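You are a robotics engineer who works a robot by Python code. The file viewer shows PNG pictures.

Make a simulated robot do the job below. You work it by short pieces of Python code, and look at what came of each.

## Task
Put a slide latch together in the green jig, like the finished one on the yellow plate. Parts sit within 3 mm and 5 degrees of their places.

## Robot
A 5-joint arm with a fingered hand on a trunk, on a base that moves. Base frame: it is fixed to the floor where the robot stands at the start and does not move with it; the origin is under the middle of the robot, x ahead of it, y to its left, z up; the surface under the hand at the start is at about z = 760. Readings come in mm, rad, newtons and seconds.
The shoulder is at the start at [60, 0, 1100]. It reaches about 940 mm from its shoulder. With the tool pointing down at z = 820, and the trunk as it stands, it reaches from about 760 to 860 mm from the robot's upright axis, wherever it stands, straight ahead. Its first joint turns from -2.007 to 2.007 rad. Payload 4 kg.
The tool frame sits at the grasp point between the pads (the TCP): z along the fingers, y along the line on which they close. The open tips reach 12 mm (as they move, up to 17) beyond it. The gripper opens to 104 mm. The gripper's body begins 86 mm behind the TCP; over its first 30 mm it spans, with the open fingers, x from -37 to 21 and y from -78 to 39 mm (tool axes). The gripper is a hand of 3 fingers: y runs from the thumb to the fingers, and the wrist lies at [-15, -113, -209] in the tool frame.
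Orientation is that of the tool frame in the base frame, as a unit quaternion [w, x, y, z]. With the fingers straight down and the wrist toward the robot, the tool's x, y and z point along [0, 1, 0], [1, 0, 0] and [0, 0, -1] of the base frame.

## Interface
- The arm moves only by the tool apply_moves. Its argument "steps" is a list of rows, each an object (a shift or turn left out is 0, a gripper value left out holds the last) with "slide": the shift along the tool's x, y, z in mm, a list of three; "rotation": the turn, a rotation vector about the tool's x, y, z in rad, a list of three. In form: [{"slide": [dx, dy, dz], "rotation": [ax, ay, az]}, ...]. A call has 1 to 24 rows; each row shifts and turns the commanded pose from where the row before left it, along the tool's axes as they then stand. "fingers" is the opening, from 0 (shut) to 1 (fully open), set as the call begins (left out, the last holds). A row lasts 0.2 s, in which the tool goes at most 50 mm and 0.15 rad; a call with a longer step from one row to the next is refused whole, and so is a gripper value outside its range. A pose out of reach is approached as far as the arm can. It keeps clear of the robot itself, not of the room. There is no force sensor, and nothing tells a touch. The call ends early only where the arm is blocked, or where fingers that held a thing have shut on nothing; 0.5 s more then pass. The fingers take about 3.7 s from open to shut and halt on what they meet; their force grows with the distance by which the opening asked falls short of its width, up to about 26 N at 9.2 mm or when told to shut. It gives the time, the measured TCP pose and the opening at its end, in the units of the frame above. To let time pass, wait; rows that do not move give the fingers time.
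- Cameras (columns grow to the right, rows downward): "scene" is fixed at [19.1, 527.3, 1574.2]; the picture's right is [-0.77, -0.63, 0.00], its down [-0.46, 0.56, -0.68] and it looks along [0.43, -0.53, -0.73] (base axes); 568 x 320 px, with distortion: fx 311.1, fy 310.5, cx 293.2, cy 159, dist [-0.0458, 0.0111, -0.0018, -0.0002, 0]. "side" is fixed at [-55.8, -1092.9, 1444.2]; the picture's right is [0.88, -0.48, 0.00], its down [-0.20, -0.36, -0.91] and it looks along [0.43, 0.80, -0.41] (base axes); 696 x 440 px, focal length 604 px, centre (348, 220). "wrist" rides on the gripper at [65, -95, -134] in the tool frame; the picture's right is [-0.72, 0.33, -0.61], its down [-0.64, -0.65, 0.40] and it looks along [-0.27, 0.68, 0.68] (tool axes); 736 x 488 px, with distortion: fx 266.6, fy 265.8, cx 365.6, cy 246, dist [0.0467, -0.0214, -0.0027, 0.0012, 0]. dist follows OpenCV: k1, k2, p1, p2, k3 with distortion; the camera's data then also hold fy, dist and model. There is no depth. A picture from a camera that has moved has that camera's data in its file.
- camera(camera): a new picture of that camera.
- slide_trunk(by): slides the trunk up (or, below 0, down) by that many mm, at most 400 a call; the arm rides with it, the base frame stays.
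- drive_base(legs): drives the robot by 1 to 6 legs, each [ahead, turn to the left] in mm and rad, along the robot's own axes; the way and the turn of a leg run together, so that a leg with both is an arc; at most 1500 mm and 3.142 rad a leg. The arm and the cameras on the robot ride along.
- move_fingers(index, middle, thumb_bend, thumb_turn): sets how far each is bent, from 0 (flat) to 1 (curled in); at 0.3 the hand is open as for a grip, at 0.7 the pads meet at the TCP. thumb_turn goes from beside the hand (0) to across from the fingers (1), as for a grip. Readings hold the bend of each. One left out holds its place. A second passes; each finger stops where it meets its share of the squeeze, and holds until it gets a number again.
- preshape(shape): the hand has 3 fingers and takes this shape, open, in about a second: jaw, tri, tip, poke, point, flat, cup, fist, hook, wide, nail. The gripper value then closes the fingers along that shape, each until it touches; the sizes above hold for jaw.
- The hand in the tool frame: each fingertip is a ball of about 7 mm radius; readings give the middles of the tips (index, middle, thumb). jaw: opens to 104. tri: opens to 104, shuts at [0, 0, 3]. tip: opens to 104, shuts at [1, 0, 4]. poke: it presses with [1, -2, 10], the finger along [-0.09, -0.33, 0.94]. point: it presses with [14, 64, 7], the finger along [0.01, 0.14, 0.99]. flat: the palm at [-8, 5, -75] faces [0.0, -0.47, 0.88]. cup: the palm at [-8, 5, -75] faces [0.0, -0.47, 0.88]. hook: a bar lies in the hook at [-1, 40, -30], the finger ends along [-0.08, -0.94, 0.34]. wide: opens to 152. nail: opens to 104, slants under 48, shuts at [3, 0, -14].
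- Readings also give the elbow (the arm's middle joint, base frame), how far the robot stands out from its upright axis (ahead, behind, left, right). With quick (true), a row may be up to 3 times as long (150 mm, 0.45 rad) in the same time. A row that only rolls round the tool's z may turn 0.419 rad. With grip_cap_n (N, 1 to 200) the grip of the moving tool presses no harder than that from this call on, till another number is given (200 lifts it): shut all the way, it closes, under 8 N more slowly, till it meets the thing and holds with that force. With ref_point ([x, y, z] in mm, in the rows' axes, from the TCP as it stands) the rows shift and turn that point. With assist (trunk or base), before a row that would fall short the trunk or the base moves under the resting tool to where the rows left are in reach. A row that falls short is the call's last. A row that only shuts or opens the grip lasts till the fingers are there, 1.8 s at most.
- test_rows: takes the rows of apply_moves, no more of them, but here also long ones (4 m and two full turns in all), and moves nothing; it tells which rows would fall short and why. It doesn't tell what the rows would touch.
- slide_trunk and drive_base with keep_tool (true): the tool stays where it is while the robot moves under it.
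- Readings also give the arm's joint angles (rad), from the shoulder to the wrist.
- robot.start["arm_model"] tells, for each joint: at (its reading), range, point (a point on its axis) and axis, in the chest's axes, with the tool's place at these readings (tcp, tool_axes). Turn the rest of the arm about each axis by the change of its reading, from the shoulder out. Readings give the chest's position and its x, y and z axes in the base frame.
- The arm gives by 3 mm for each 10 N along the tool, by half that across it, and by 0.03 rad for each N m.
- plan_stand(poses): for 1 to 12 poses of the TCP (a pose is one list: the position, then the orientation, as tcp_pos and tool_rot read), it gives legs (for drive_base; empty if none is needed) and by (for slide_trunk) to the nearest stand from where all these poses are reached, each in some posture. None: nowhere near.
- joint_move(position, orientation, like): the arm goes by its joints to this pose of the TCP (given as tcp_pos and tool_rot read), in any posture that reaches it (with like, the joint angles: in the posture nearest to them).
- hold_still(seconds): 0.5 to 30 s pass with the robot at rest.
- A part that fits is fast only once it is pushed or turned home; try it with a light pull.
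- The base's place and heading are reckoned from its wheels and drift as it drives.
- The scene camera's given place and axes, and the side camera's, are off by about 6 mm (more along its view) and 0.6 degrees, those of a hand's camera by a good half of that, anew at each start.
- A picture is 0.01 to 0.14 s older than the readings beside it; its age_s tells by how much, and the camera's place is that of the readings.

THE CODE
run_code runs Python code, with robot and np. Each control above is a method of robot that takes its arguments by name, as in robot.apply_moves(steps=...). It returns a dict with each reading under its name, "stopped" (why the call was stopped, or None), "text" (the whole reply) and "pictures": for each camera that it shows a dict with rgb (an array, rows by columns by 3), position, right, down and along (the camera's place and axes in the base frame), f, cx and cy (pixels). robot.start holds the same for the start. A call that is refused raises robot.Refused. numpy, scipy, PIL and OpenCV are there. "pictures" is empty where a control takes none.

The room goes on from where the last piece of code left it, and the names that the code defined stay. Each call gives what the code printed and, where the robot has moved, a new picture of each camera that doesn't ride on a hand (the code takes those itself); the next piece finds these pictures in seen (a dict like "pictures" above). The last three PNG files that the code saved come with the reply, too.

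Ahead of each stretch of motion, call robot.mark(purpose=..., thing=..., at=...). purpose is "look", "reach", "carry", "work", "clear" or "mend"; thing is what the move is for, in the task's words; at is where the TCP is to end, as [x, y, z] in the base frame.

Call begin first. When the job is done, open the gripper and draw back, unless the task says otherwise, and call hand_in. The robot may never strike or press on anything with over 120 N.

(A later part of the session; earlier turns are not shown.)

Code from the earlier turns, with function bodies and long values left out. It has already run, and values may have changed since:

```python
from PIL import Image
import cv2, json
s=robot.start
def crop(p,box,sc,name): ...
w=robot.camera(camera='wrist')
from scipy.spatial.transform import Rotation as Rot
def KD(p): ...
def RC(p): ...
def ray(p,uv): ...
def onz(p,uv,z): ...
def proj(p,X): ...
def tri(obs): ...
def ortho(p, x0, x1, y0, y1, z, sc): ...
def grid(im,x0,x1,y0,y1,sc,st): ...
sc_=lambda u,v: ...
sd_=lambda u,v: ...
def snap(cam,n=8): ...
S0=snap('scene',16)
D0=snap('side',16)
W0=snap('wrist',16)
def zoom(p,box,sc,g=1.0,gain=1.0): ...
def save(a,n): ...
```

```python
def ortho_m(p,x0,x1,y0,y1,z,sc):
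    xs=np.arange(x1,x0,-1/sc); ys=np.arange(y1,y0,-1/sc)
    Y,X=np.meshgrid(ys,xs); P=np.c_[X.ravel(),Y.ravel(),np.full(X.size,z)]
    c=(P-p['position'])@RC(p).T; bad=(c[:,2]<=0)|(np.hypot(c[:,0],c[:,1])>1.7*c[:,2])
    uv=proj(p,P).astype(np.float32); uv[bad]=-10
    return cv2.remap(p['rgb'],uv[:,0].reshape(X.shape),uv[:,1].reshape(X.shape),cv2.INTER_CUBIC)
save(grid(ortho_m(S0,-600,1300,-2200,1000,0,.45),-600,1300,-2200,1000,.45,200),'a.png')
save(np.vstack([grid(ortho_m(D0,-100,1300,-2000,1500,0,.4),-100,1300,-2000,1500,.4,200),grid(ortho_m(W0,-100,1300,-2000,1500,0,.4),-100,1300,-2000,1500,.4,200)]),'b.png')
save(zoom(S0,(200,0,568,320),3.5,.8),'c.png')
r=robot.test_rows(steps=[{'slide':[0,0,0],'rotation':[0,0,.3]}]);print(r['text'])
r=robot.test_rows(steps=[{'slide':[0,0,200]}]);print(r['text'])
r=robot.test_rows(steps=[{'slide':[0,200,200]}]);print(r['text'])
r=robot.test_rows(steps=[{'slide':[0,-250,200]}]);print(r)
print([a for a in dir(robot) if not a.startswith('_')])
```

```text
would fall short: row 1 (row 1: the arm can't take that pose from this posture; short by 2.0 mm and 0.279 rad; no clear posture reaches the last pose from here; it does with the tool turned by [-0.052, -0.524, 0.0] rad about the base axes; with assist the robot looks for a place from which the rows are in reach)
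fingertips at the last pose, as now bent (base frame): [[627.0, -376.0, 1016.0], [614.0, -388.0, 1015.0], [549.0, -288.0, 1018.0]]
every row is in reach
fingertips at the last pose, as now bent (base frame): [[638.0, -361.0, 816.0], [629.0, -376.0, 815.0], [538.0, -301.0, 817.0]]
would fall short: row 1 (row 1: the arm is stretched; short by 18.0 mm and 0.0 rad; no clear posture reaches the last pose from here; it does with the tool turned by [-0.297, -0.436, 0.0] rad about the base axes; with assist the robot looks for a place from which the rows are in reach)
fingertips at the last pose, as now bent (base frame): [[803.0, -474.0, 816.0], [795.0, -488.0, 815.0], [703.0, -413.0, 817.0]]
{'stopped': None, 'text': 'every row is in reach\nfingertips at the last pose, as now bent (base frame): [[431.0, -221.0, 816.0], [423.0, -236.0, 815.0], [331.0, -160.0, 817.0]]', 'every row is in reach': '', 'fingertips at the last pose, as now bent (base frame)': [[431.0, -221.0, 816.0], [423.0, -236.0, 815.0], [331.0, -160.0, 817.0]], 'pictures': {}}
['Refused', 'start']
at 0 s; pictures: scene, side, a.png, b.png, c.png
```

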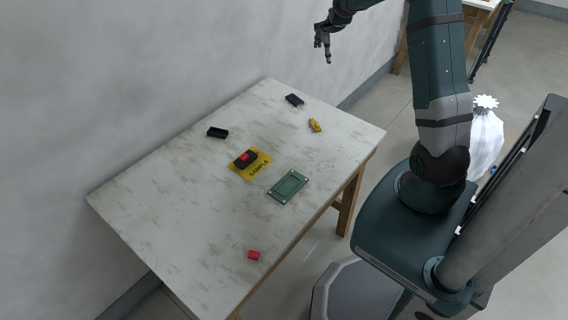

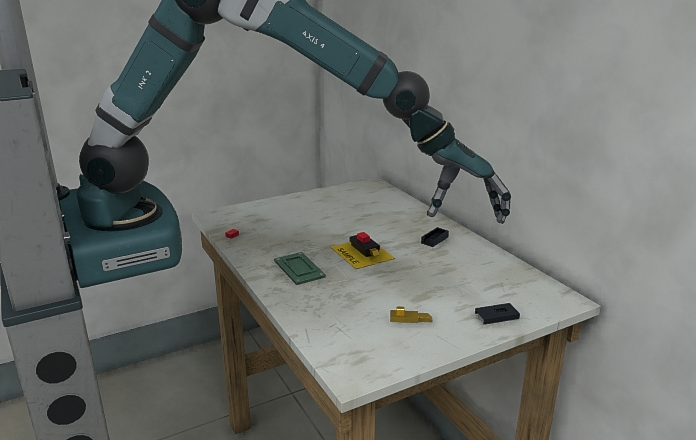

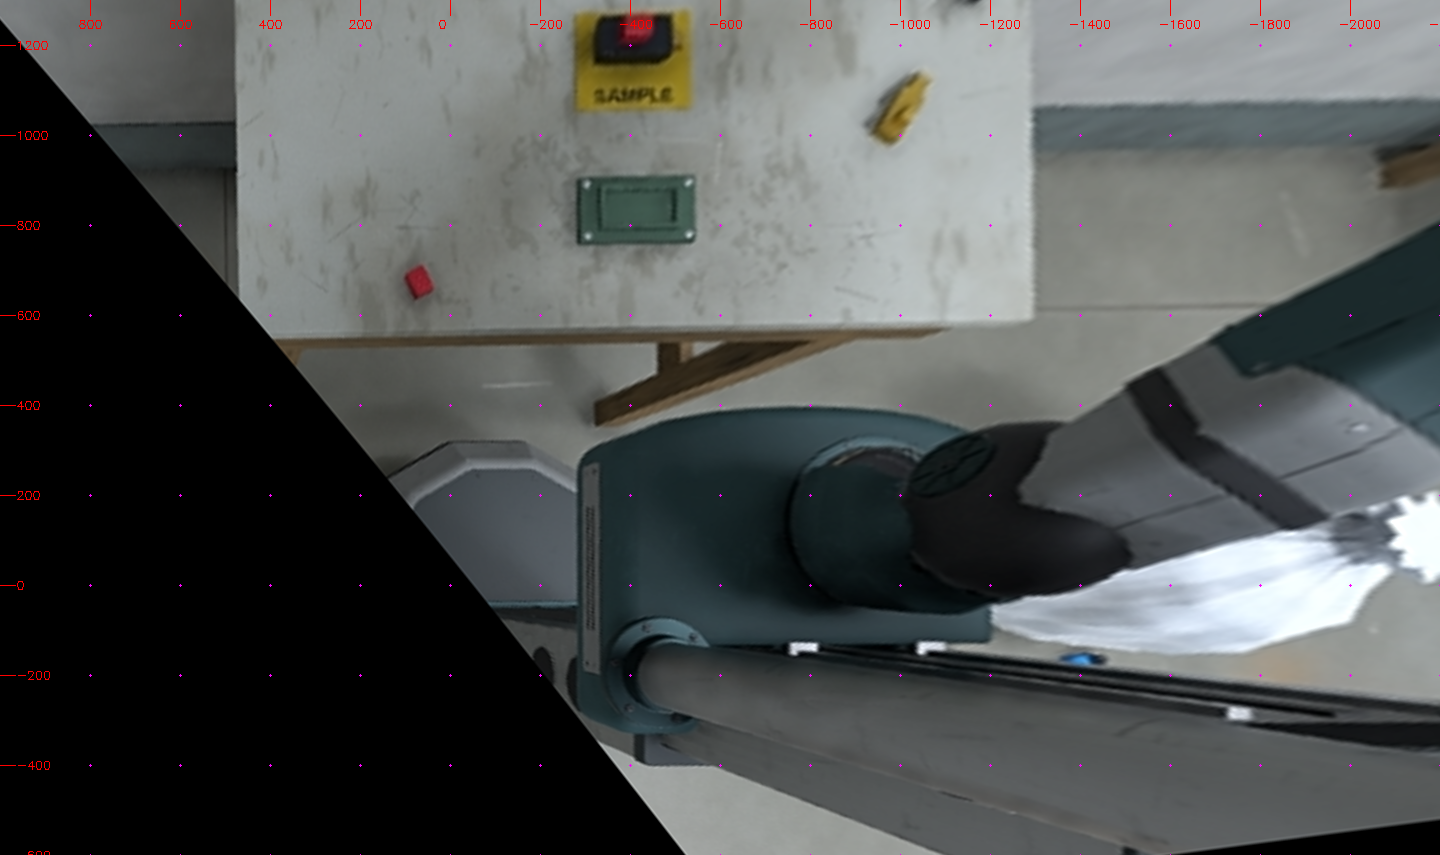

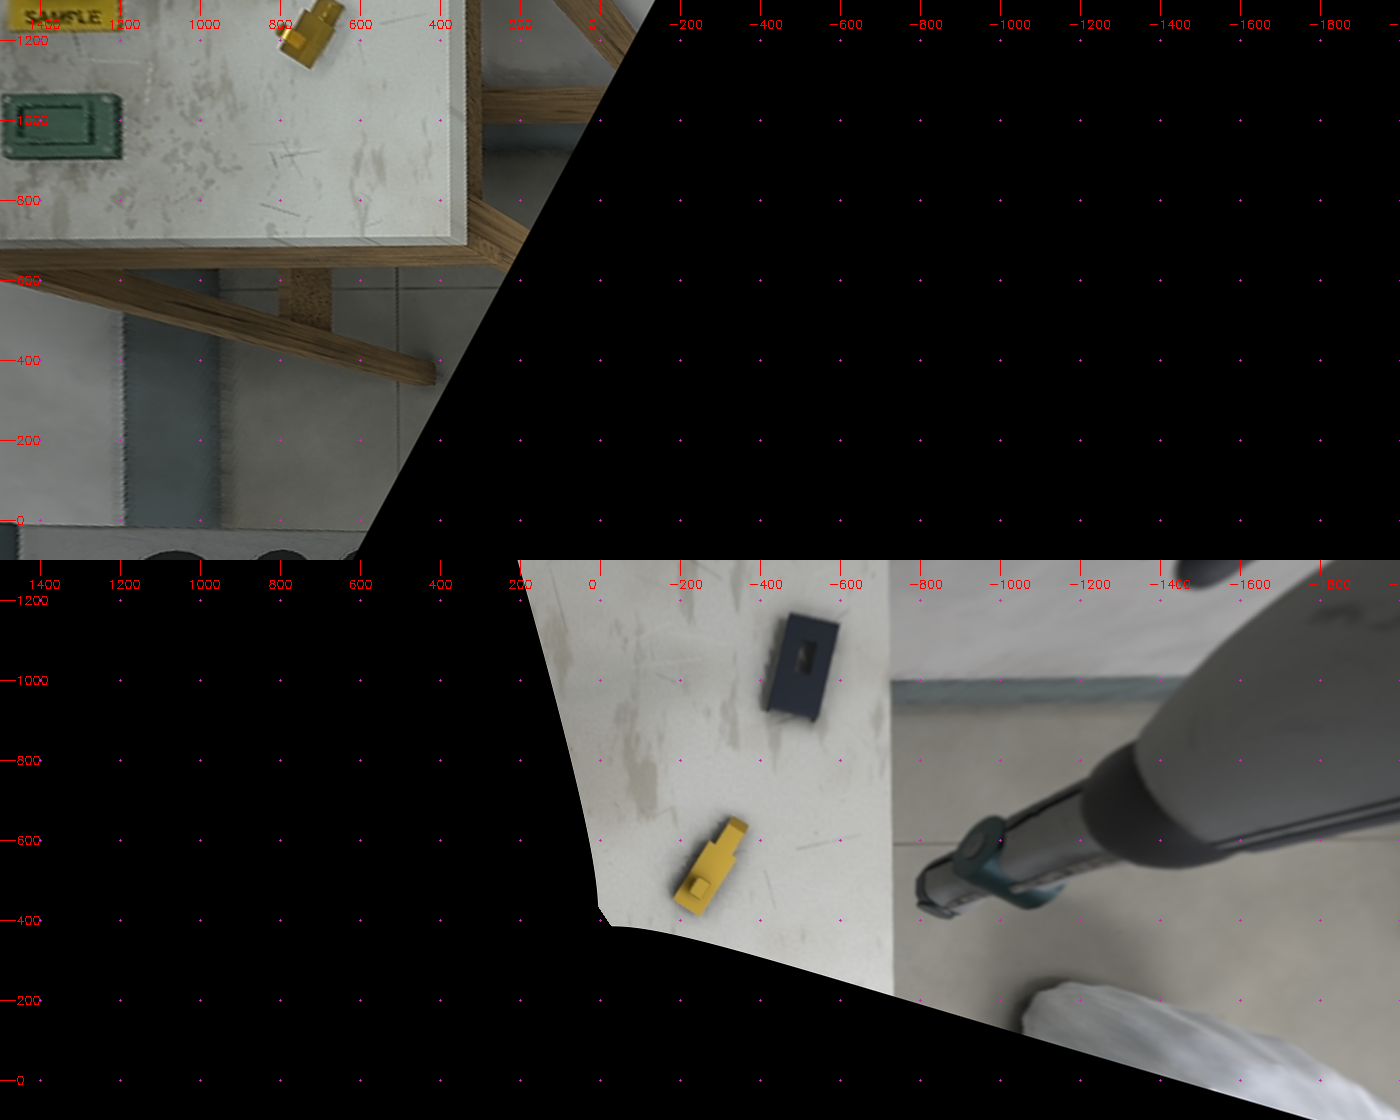

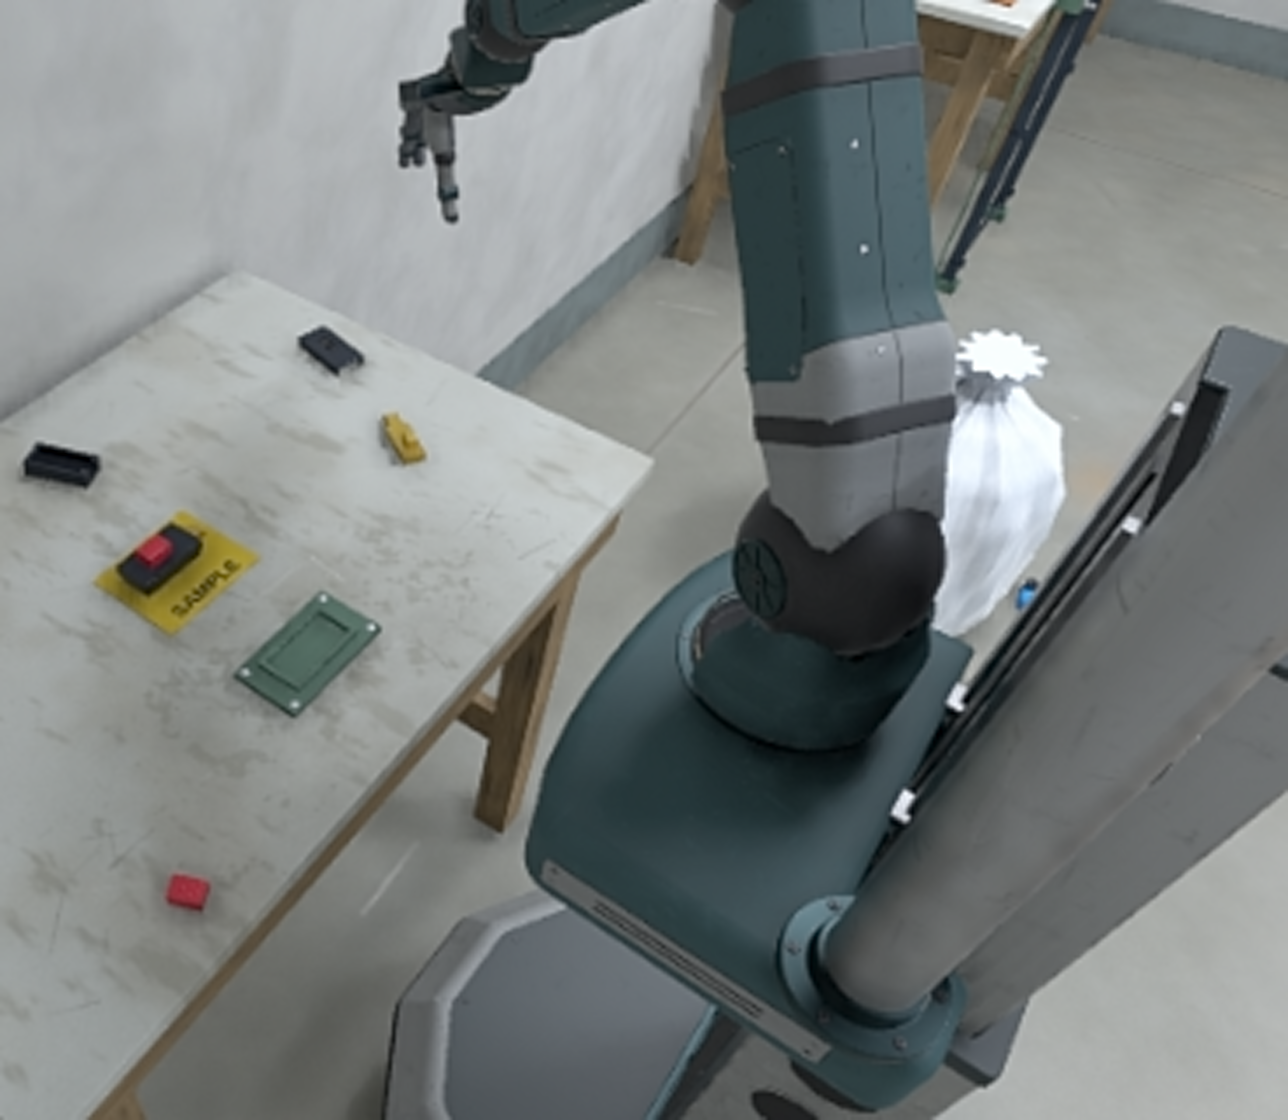

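```python
am=s['arm_model']; TA=np.array(am['tool_axes']); 
A_T=TA@np.array(am['axis'][6]); W_T=TA@(np.array(am['point'][5])-np.array(am['tcp'])); A_T[0]=0; A_T/=np.linalg.norm(A_T)
print(A_T,W_T)
SH=np.array([60.,0,0]); R0=np.array([[0,1,0],[1,0,0],[0,0,-1.]]).T
Rz=lambda a:Rot.from_rotvec([0,0,a]).as_matrix(); Ry=lambda a:Rot.from_rotvec([0,a,0]).as_matrix(); Rx=lambda a:Rot.from_rotvec([a,0,0]).as_matrix()
def feasR(P,al=0.,be=0.):
    Rl=R0@Ry(np.radians(be))@Rx(np.radians(al)); a=Rl@A_T; ph=np.arctan2(a[1],a[0]); Rl=Rz(-ph)@Rl
    w=Rl@W_T; d=np.array(P)[:2]-SH[:2]; psi=np.arctan2(d[1],d[0])-np.arcsin(-w[1]/np.hypot(*d))
    return Rz(psi)@Rl
def q2R(q): return Rot.from_quat([q[1],q[2],q[3],q[0]]).as_matrix()
def yawof(R): return np.degrees(np.arctan2(R[1,1],R[0,1]))
Rm=q2R(s['tool_rot']);Pm=np.array(s['tcp_pos'])
print(yawof(Rm),yawof(feasR(Pm)),Rot.from_matrix(feasR(Pm).T@Rm).as_rotvec()*1000,Rot.from_matrix(feasR(Pm).T@TA.T).as_rotvec()*1000)
np.set_printoptions(precision=4);print(Rm.T@(W0['position']-Pm),RC(W0)@Rm);print(TA@(W0['position']-Pm),RC(W0)@TA.T);np.set_printoptions(precision=2)
key='fingertips at the last pose, as now bent (base frame)'
for sl in ([0,0,0],[0,0,1000],[0,1000,0],[1000,0,0]):
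    print(sl,robot.test_rows(steps=[{'slide':sl}])[key])
for be in(-5,0,5):print(be,yawof(feasR([433,47,780],0,be)))
# corners
zc=lambda b,sc,u,v:(b[0]+(u+.5)/sc-.5,b[1]+(v+.5)/sc-.5)
print('housing side top',[onz(D0,zc((412,220),16,*q),785) for q in[(150,272),(405,115),(588,170),(328,325)]],'bot',[onz(D0,zc((412,220),16,*q),765) for q in[(148,372),(328,432),(584,272)]])
print('housing scene top',[onz(S0,zc((196,116),16,q[0]-720,q[1]),785) for q in[(893,255),(955,172),(1240,232),(1180,322)]],'bot',[onz(S0,zc((196,116),16,q[0]-720,q[1]),765) for q in[(900,315),(1182,378)]])
cw=[(648,97),(764,139),(698,328),(568,298)];cs=[(500,122),(620,250),(195,320),(88,185)]
for a,b in zip(cw,cs):print('cover',*tri([(W0,zc((70,210),4,*a)),(D0,zc((468,293),12,*b))]))
bw=[(97,953),(212,1003),(403,742),(306,697),(398,625),(448,655)];bs=[(832,208),(832,290),(1162,302),(1162,218),(1285,243),(1285,295)]
for a,b in zip(bw,bs):print('bolt',*tri([(W0,zc((70,210),4,*a)),(D0,zc((381,293),12,b[0]-720,b[1]))]))
```

```text
[0.  0.6 0.8] [ -15.06 -113.55 -209.27]
-34.30660468932095 -33.817161234408424 [0.7  7.18 8.54] [-0.01  4.43  6.6 ]
[  65.2437  -96.9814 -134.4641] [[-0.7173  0.328  -0.6147]
 [-0.643  -0.6513  0.4029]
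 [-0.2682  0.6843  0.6781]]
[  65.0571  -96.7544 -134.711 ] [[-0.7197  0.327  -0.6125]
 [-0.6406 -0.6528  0.4042]
 [-0.2676  0.6832  0.6793]]
[0, 0, 0] [[638.0, -362.0, 1016.0], [629.0, -377.0, 1015.0], [537.0, -301.0, 1017.0]]
[0, 0, 1000] [[640.0, -359.0, 16.0], [631.0, -373.0, 15.0], [540.0, -298.0, 17.0]]
[0, 1000, 0] [[1465.0, -924.0, 1016.0], [1456.0, -939.0, 1015.0], [1365.0, -863.0, 1017.0]]
[1000, 0, 0] [[1200.0, 465.0, 1021.0], [1191.0, 450.0, 1020.0], [1099.0, 526.0, 1022.0]]
-5 12.280893492955768
0 4.88622041330117
5 -2.461087792632513
housing side top [array([753.63,  20.78, 785.  ]), array([823.49,  49.54, 785.  ]), array([836.84,  18.5 , 785.  ]), array([767.09,  -7.93, 785.  ])] bot [array([757.14,  24.68, 765.  ]), array([769.8 ,  -6.09, 765.  ]), array([839.81,  21.27, 765.  ])]
housing scene top [array([836.01,  51.92, 785.  ]), array([847.9,  22.7, 785. ]), array([777.84,  -6.21, 785.  ]), array([765.08,  24.44, 785.  ])] bot [array([838.42,  52.94, 765.  ]), array([768.82,  24.73, 765.  ])]
cover [ 748.88 -308.23  773.93] [0.7, 0.7]
cover [ 738.61 -349.21  774.69] [1.1, 1.1]
cover [ 663.23 -329.98  772.91] [0.5, 0.5]
cover [ 671.71 -290.35  773.93] [0.5, 0.5]
bolt [ 514.72 -213.18  774.07] [1.3, 1.3]
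bolt [ 500.69 -235.34  774.88] [1.5, 1.5]
bolt [ 548.31 -264.22  774.1 ] [0.3, 0.3]
bolt [ 562.34 -242.64  773.96] [1.0, 1.0]
bolt [ 576.9  -259.08  773.86] [0.2, 0.2]
bolt [ 568.14 -271.44  773.44] [0.3, 0.3]
at 0 s; pictures: scene, side
```

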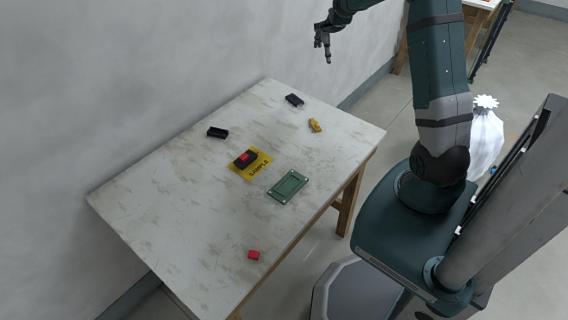

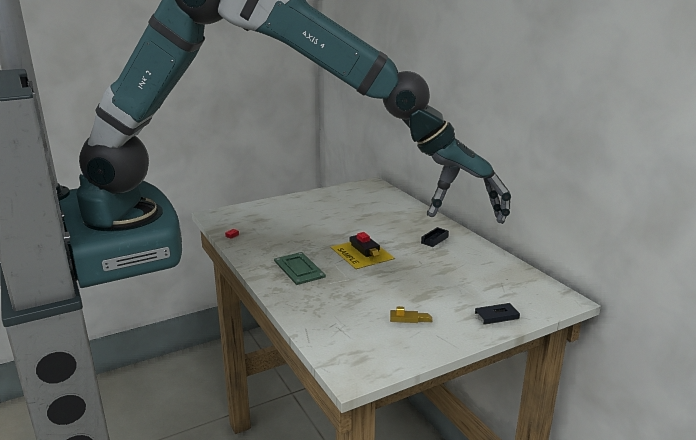

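```python
from scipy.spatial.transform import Slerp
CMD={'P':np.array(am['tcp'])+[0,0,1100.],'R':Rot.from_matrix(TA.T).as_matrix(),'al':0.,'be':0.25}
LOG=[]
def rows_for(wps,step=35,ang=0.12):
    # wps: list of (P, al, be)
    P,R,al,be=CMD['P'].copy(),CMD['R'].copy(),CMD['al'],CMD['be']; rows=[]
    for w in wps:
        P1=np.array(w[0],float); a1=w[1] if len(w)>1 else al; b1=w[2] if len(w)>2 else be; st=w[3] if len(w)>3 else step
        da=np.linalg.norm(Rot.from_matrix(R.T@feasR(P1,a1,b1)).as_rotvec())
        n=max(1,int(np.ceil(np.linalg.norm(P1-P)/st-1e-6)),int(np.ceil(da/ang))); P0,a0,b0=P.copy(),al,be
        for i in range(1,n+1):
            t=i/n; Pn=P0+(P1-P0)*t; al=a0+(a1-a0)*t; be=b0+(b1-b0)*t; Rn=feasR(Pn,al,be)
            rows.append({'slide':(R.T@(Pn-P)).tolist(),'rotation':Rot.from_matrix(R.T@Rn).as_rotvec().tolist()}); P,R=Pn,Rn
    return rows,dict(P=P,R=R,al=al,be=be)
def report(r):
    Pm=np.array(r['tcp_pos']);Rm=q2R(r['tool_rot'])
    print('t',r['t'],'cmd',CMD['P'],'meas',Pm,'d',Pm-CMD['P'],'drot mrad',Rot.from_matrix(CMD['R'].T@Rm).as_rotvec()*1000,'gap',r.get('finger_gap'),'tips',r.get('fingertips'),'bend',r.get('bend'),'stop',r['stopped'],'chest',r.get('chest position'))
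def go(wps,fingers=None,step=35,**kw):
    global LAST
    rows,end=rows_for(wps,step)
    if fingers is not None: kw['fingers']=fingers
    r=robot.apply_moves(steps=rows,**kw); CMD.update(end); LAST=r; LOG.append((dict(CMD),{k:v for k,v in r.items() if k!='pictures'})); report(r); return r
def test(wps,step=35):
    rows,end=rows_for(wps,step); print(len(rows),robot.test_rows(steps=rows)['text'])
Rm=q2R(s['tool_rot']);Pm=np.array(s['tcp_pos'])
CAMP0=TA@(W0['position']-Pm); CAMR0=RC(W0)@Rot.from_matrix(TA.T).as_matrix()
def wcam(P,R,cp=None,cr=None):
    cp=CAMP0 if cp is None else cp; cr=CAMR0 if cr is None else cr
    p={k:W0[k] for k in('f','fy','cx','cy','dist')}; M=cr@R.T
    p.update(position=P+R@cp,right=M[0],down=M[1],along=M[2]); return p
pts={'sample':(614,55,790),'jig':(433,47,770),'housing':(801,22,775),'cover':(705,-319,774),'bolt':(535,-240,774)}
for P in([650,-200,985],[690,-120,950],[720,-70,920],[765,-5,840]):
    c=wcam(np.array(P),feasR(P));print(P,{k:proj(c,v)[0].round() for k,v in pts.items()})
test([([690,-120,950],0,0),([765,-5,840],),([765,-5,778],)])
W0['cmd']=dict(CMD);W0['rd']={k:v for k,v in s.items() if k!='pictures'}
WS=[W0]
def wsnap(n=6):
    p=snap('wrist',n);p['cmd']=dict(CMD);p['rd']={k:v for k,v in LAST.items() if k!='pictures'};WS.append(p);print('wrist view',len(WS)-1);return p
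```

```text
[650, -200, 985] {'sample': array([-75., 305.]), 'jig': array([11946., -6745.]), 'housing': array([ 87., 160.]), 'cover': array([342., 323.]), 'bolt': array([258., 471.])}
[690, -120, 950] {'sample': array([-27., 355.]), 'jig': array([12354., -9052.]), 'housing': array([186., 200.]), 'cover': array([397., 378.]), 'bolt': array([317., 553.])}
[720, -70, 920] {'sample': array([ 11., 408.]), 'jig': array([ 55920., -52383.]), 'housing': array([234., 229.]), 'cover': array([436., 430.]), 'bolt': array([357., 637.])}
[765, -5, 840] {'sample': array([ 42., 548.]), 'jig': array([-8172806., 10991688.]), 'housing': array([306., 267.]), 'cover': array([533., 541.]), 'bolt': array([379., 312.])}
16 every row is in reach
fingertips at the last pose, as now bent (base frame): [[823.0, -1.0, 775.0], [824.0, -18.0, 774.0], [706.0, -3.0, 776.0]]
at 0 s; pictures: scene, side
```

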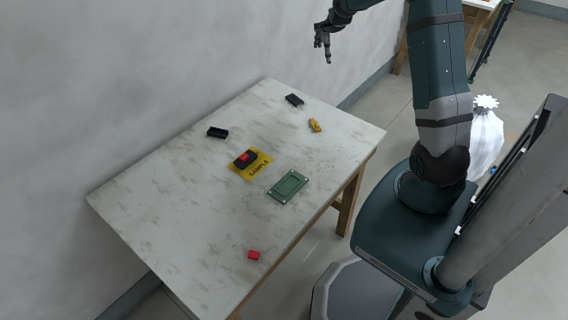

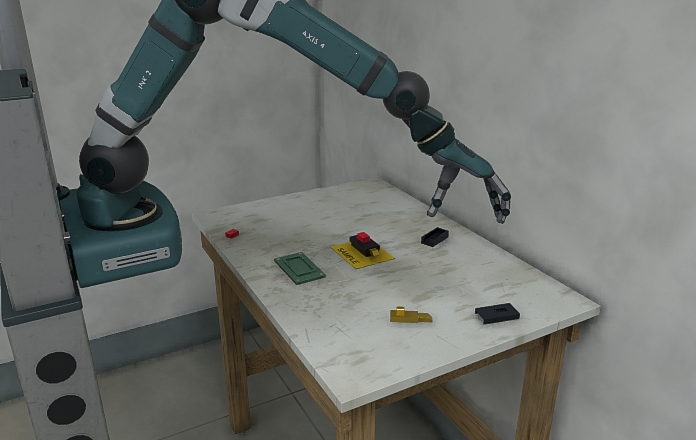

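```python
robot.mark(purpose='reach',thing='latch housing',at=[778,-5,780])
r=go([([665,-85,925],0,0)],step=40)
print(r['text'],r['pictures'].keys())
W1=wsnap(); save(zoom(W1,(0,0,736,488),2,.8),'a.png')
```

```text
t 2.0 cmd [665. -85. 925.] meas [666.8 -82.7 925.4] d [1.8 2.3 0.4] drot mrad [-1.29  1.52 -0.06] gap 103.9 tips [[5.6, 57.6, 3.5], [-11.0, 59.1, 3.9], [0.0, -58.4, 2.3]] bend [0.3, 0.3, 0.3, 0.97] stop None chest [0.6, 0.6, 1100.0]
t: 2.0
tcp_pos: [666.8, -82.7, 925.4]
tool_rot: [0.0, 0.763, 0.647, 0.001]
finger_gap: 103.9
shape: jaw
bend: [0.3, 0.3, 0.3, 0.97]
fingertips: [[5.6, 57.6, 3.5], [-11.0, 59.1, 3.9], [0.0, -58.4, 2.3]]
joint angles: [0.162, 0.597, 0.0, 1.765, 0.0, 0.133, 0.002]
elbow: [278.0, -37.6, 1361.2]
joints allow a turn about the tool's z of: [0.0, 0.0]
trunk travel left (down, up): [-613.0, 377.0]
robot x, y, heading: [3.1, -2.4, -0.003]
stands out: [740.0, 286.0, 326.0, 326.0]
chest position: [0.6, 0.6, 1100.0]
chest axes: [[1.0, 0.0, 0.0], [0.0, 1.0, -0.0001], [0.0, 0.0001, 1.0]] dict_keys([])
wrist view 1
at 2 s; pictures: scene, side, a.png
```

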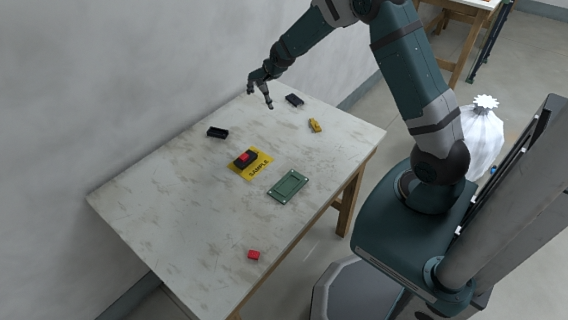

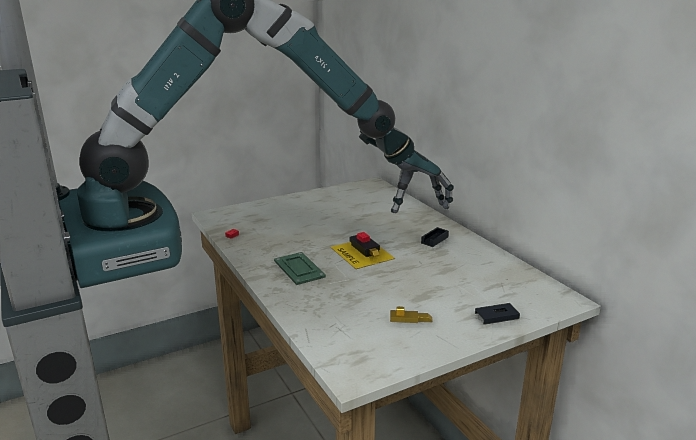

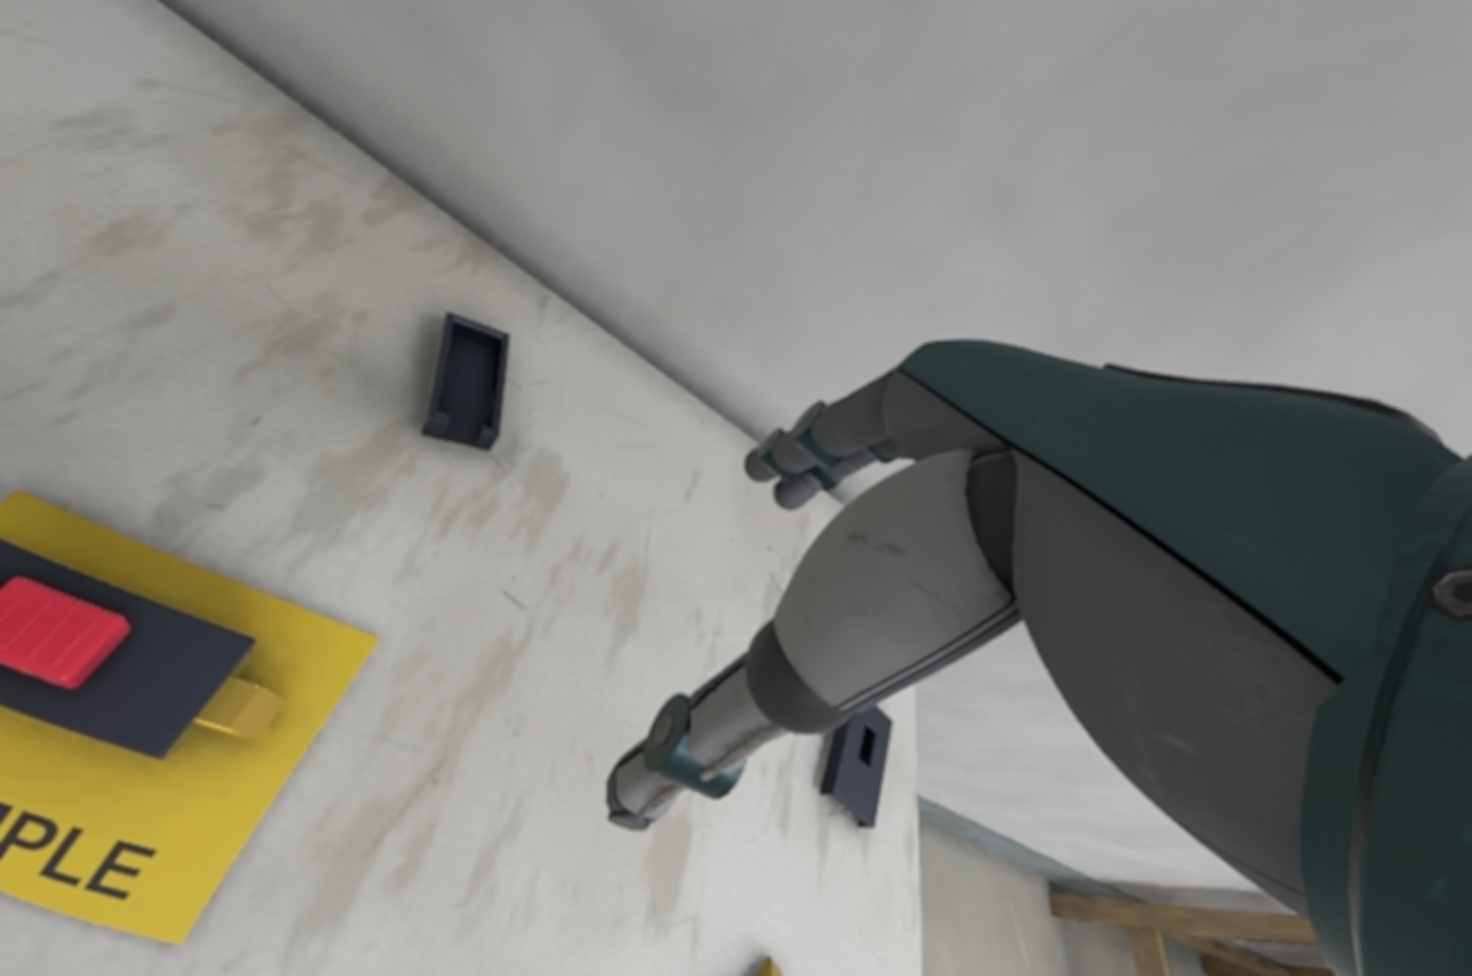

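```python
import time
rng=np.random.default_rng(0)
def probe(n=16):
    tips=np.array(LAST['fingertips']);A=[];B=[]
    for i in range(n):
        v=rng.normal(size=3); v*=1500/np.linalg.norm(v)
        if i%2: v=-prev+rng.normal(size=3)*5
        prev=v
        f=np.array(robot.test_rows(steps=[{'slide':v.tolist()}])[key]); A+=list(tips+v);B+=list(f)
    A=np.array(A);B=np.array(B);R=Rot.align_vectors(B-B.mean(0),A-A.mean(0))[0].as_matrix();P=B.mean(0)-R@A.mean(0)
    return P,R,(B-A@R.T-P).std()
t=time.time();P,R,e=probe();print(P,P-CMD['P'],Rot.from_matrix(CMD['R'].T@R).as_rotvec()*1000,e,time.time()-t)
def fk(q,chest=(0,0,1100.)):
    R=np.eye(3);t=np.zeros(3)
    for i in range(7):
        ax=np.array(am['axis'][i]);
        if not ax.any():continue
        Ri=Rot.from_rotvec(ax/np.linalg.norm(ax)*(q[i]-am['at'][i])).as_matrix();p=np.array(am['point'][i])
        t=t+R@(p-Ri@p);R=R@Ri
    return R@np.array(am['tcp'])+t+chest,R@TA.T
print('fk',fk(LAST['joint angles'])[0])
for W in WS:
    Rm=q2R(W['rd']['tool_rot']);Pm=np.array(W['rd']['tcp_pos']);Rc=RC(W).T@CAMR0
    print(Rm.T@(W['position']-Pm),Rc.T@(W['position']-Pm),Rot.from_matrix(W['cmd']['R'].T@Rc).as_rotvec()*1000)
def dots(p,box,sc,P,g=.8,gain=1.,lines=(),cam=None,col=(0,255,0)):
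    im=zoom(p,box,sc,g,gain).copy(); c=p if cam is None else cam
    f=lambda X:((proj(c,X)-box[:2]+.5)*sc-.5)
    if len(P):
        for q in f(P): cv2.circle(im,tuple((q*16).astype(int).tolist()),32,col,-1,cv2.LINE_AA,4)
    for a,b in lines:
        q=f(np.linspace(a,b,8)); cv2.polylines(im,[(q*16).astype(np.int32)],False,col,1,cv2.LINE_AA,4)
    return im
T=np.array(LAST['fingertips'])
save(dots(W1,(290,200,440,430),5,T,.7,1.5,cam=wcam(np.zeros(3),np.eye(3))),'a.png')
save(np.hstack([zoom(W1,(195,145,275,235),10,.6,2),zoom(W1,(0,240,200,420),5,.8,1.2)]),'b.png')
```

```text
[664.91 -84.77 925.21] [-0.09  0.23  0.21] [ 0.02 -0.49  0.09] 0.4316549519037703 10.483557224273682
fk [665.67 -83.64 924.65]
[  65.24  -96.98 -134.46] [  65.06  -96.76 -134.71] [-0. -0. -0.]
[  64.17  -96.48 -134.23] [  64.05  -96.16 -134.51] [-3.23  0.05 -0.93]
at 2 s; pictures: scene, side, a.png, b.png
```

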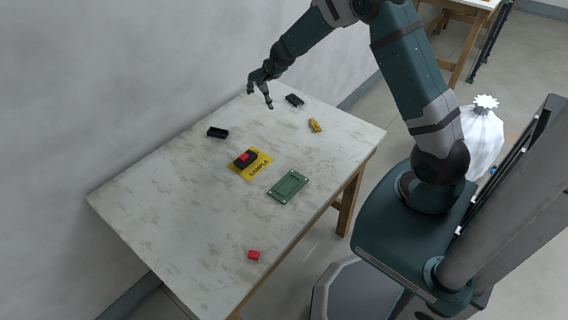

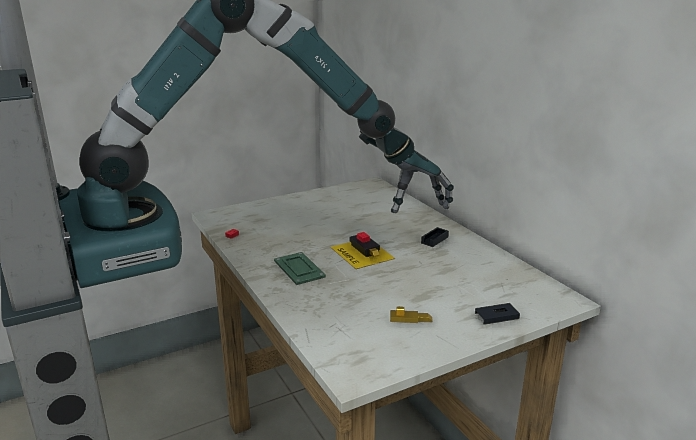

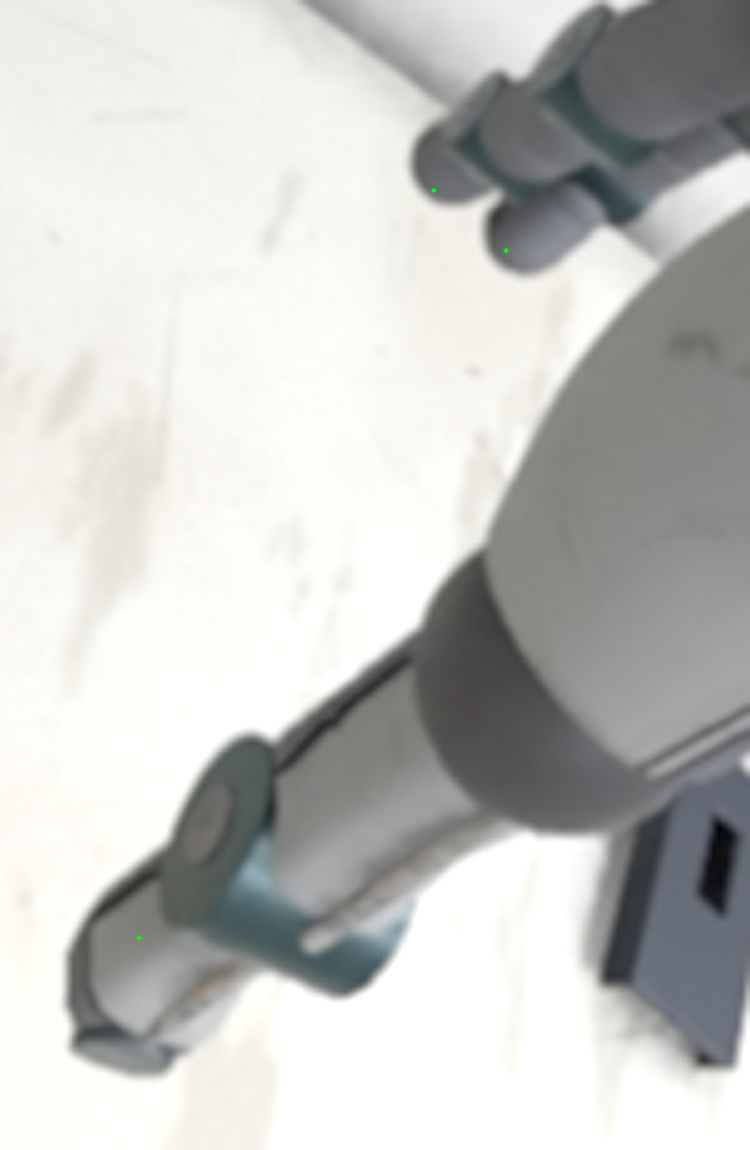

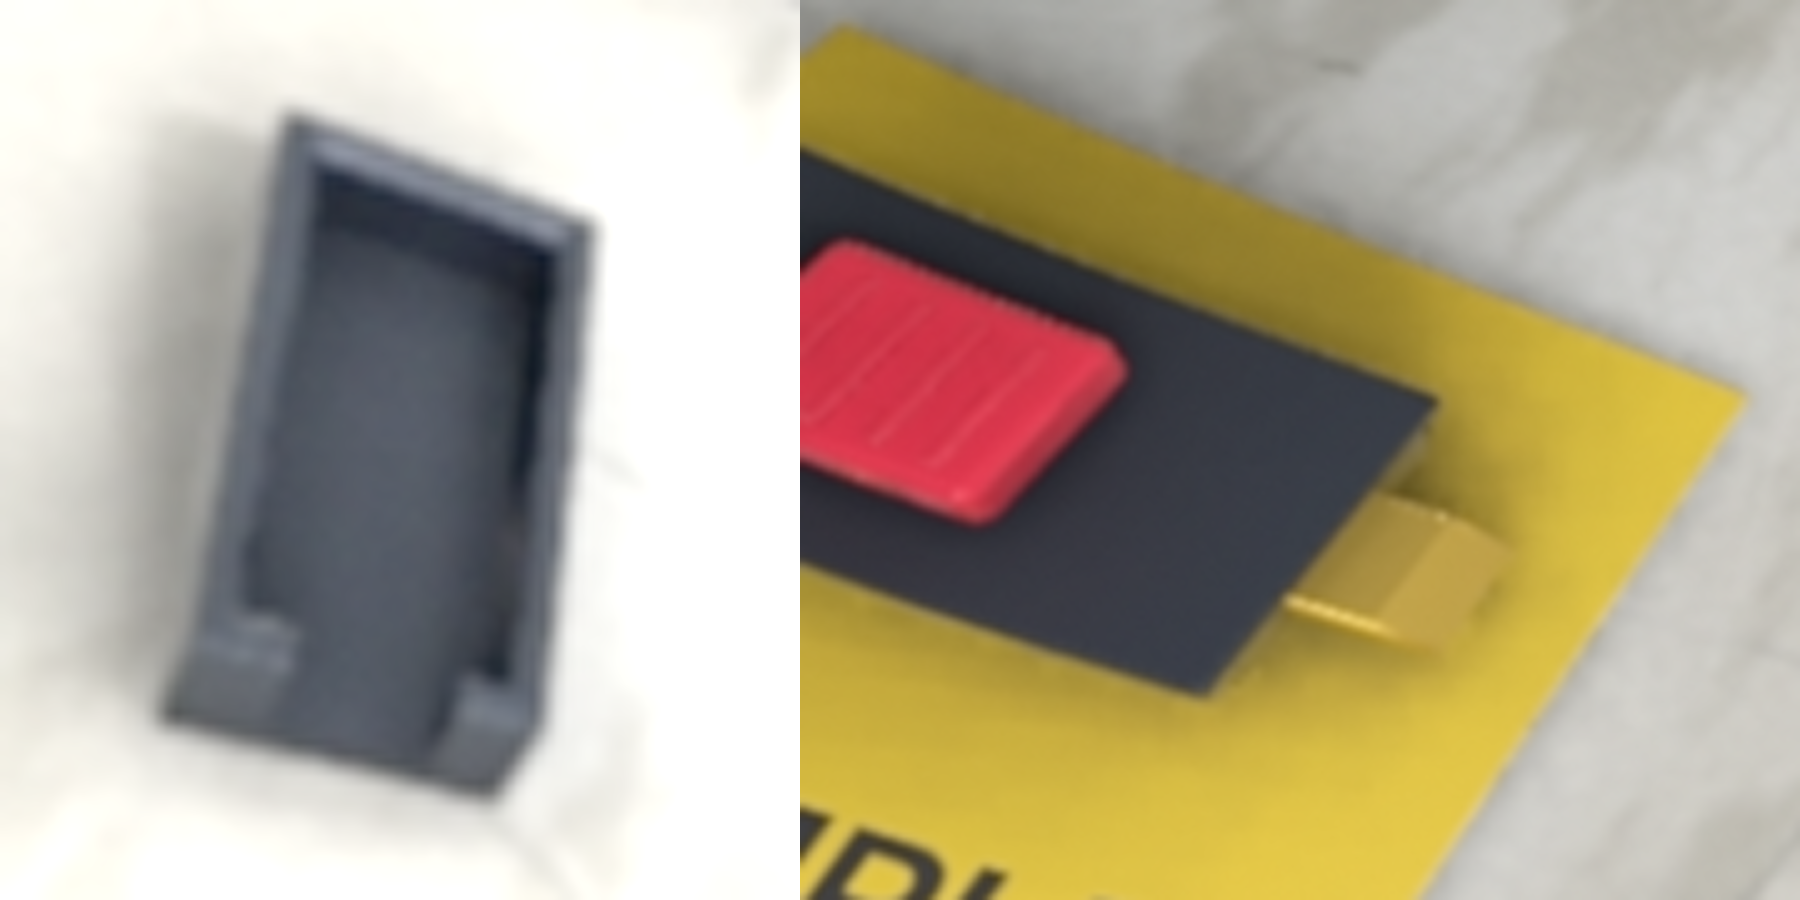

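```python
r=go([([760,-12,855],),([779,1,822],)],step=38)
W2=wsnap(); save(zoom(W2,(0,0,736,488),2,.8),'a.png'); save(zoom(W2,(270,210,430,370),6,.6,1.8),'b.png')
```

```text
t 3.8 cmd [779.   1. 822.] meas [777.6   0.2 822.5] d [-1.4 -0.8  0.5] drot mrad [ 0.    0.   -2.58] gap 103.9 tips [[5.6, 57.6, 3.5], [-11.0, 59.1, 3.9], [0.0, -58.4, 2.3]] bend [0.3, 0.3, 0.3, 0.97] stop None chest [0.4, 0.5, 1100.0]
wrist view 2
at 4 s; pictures: scene, side, a.png, b.png
```

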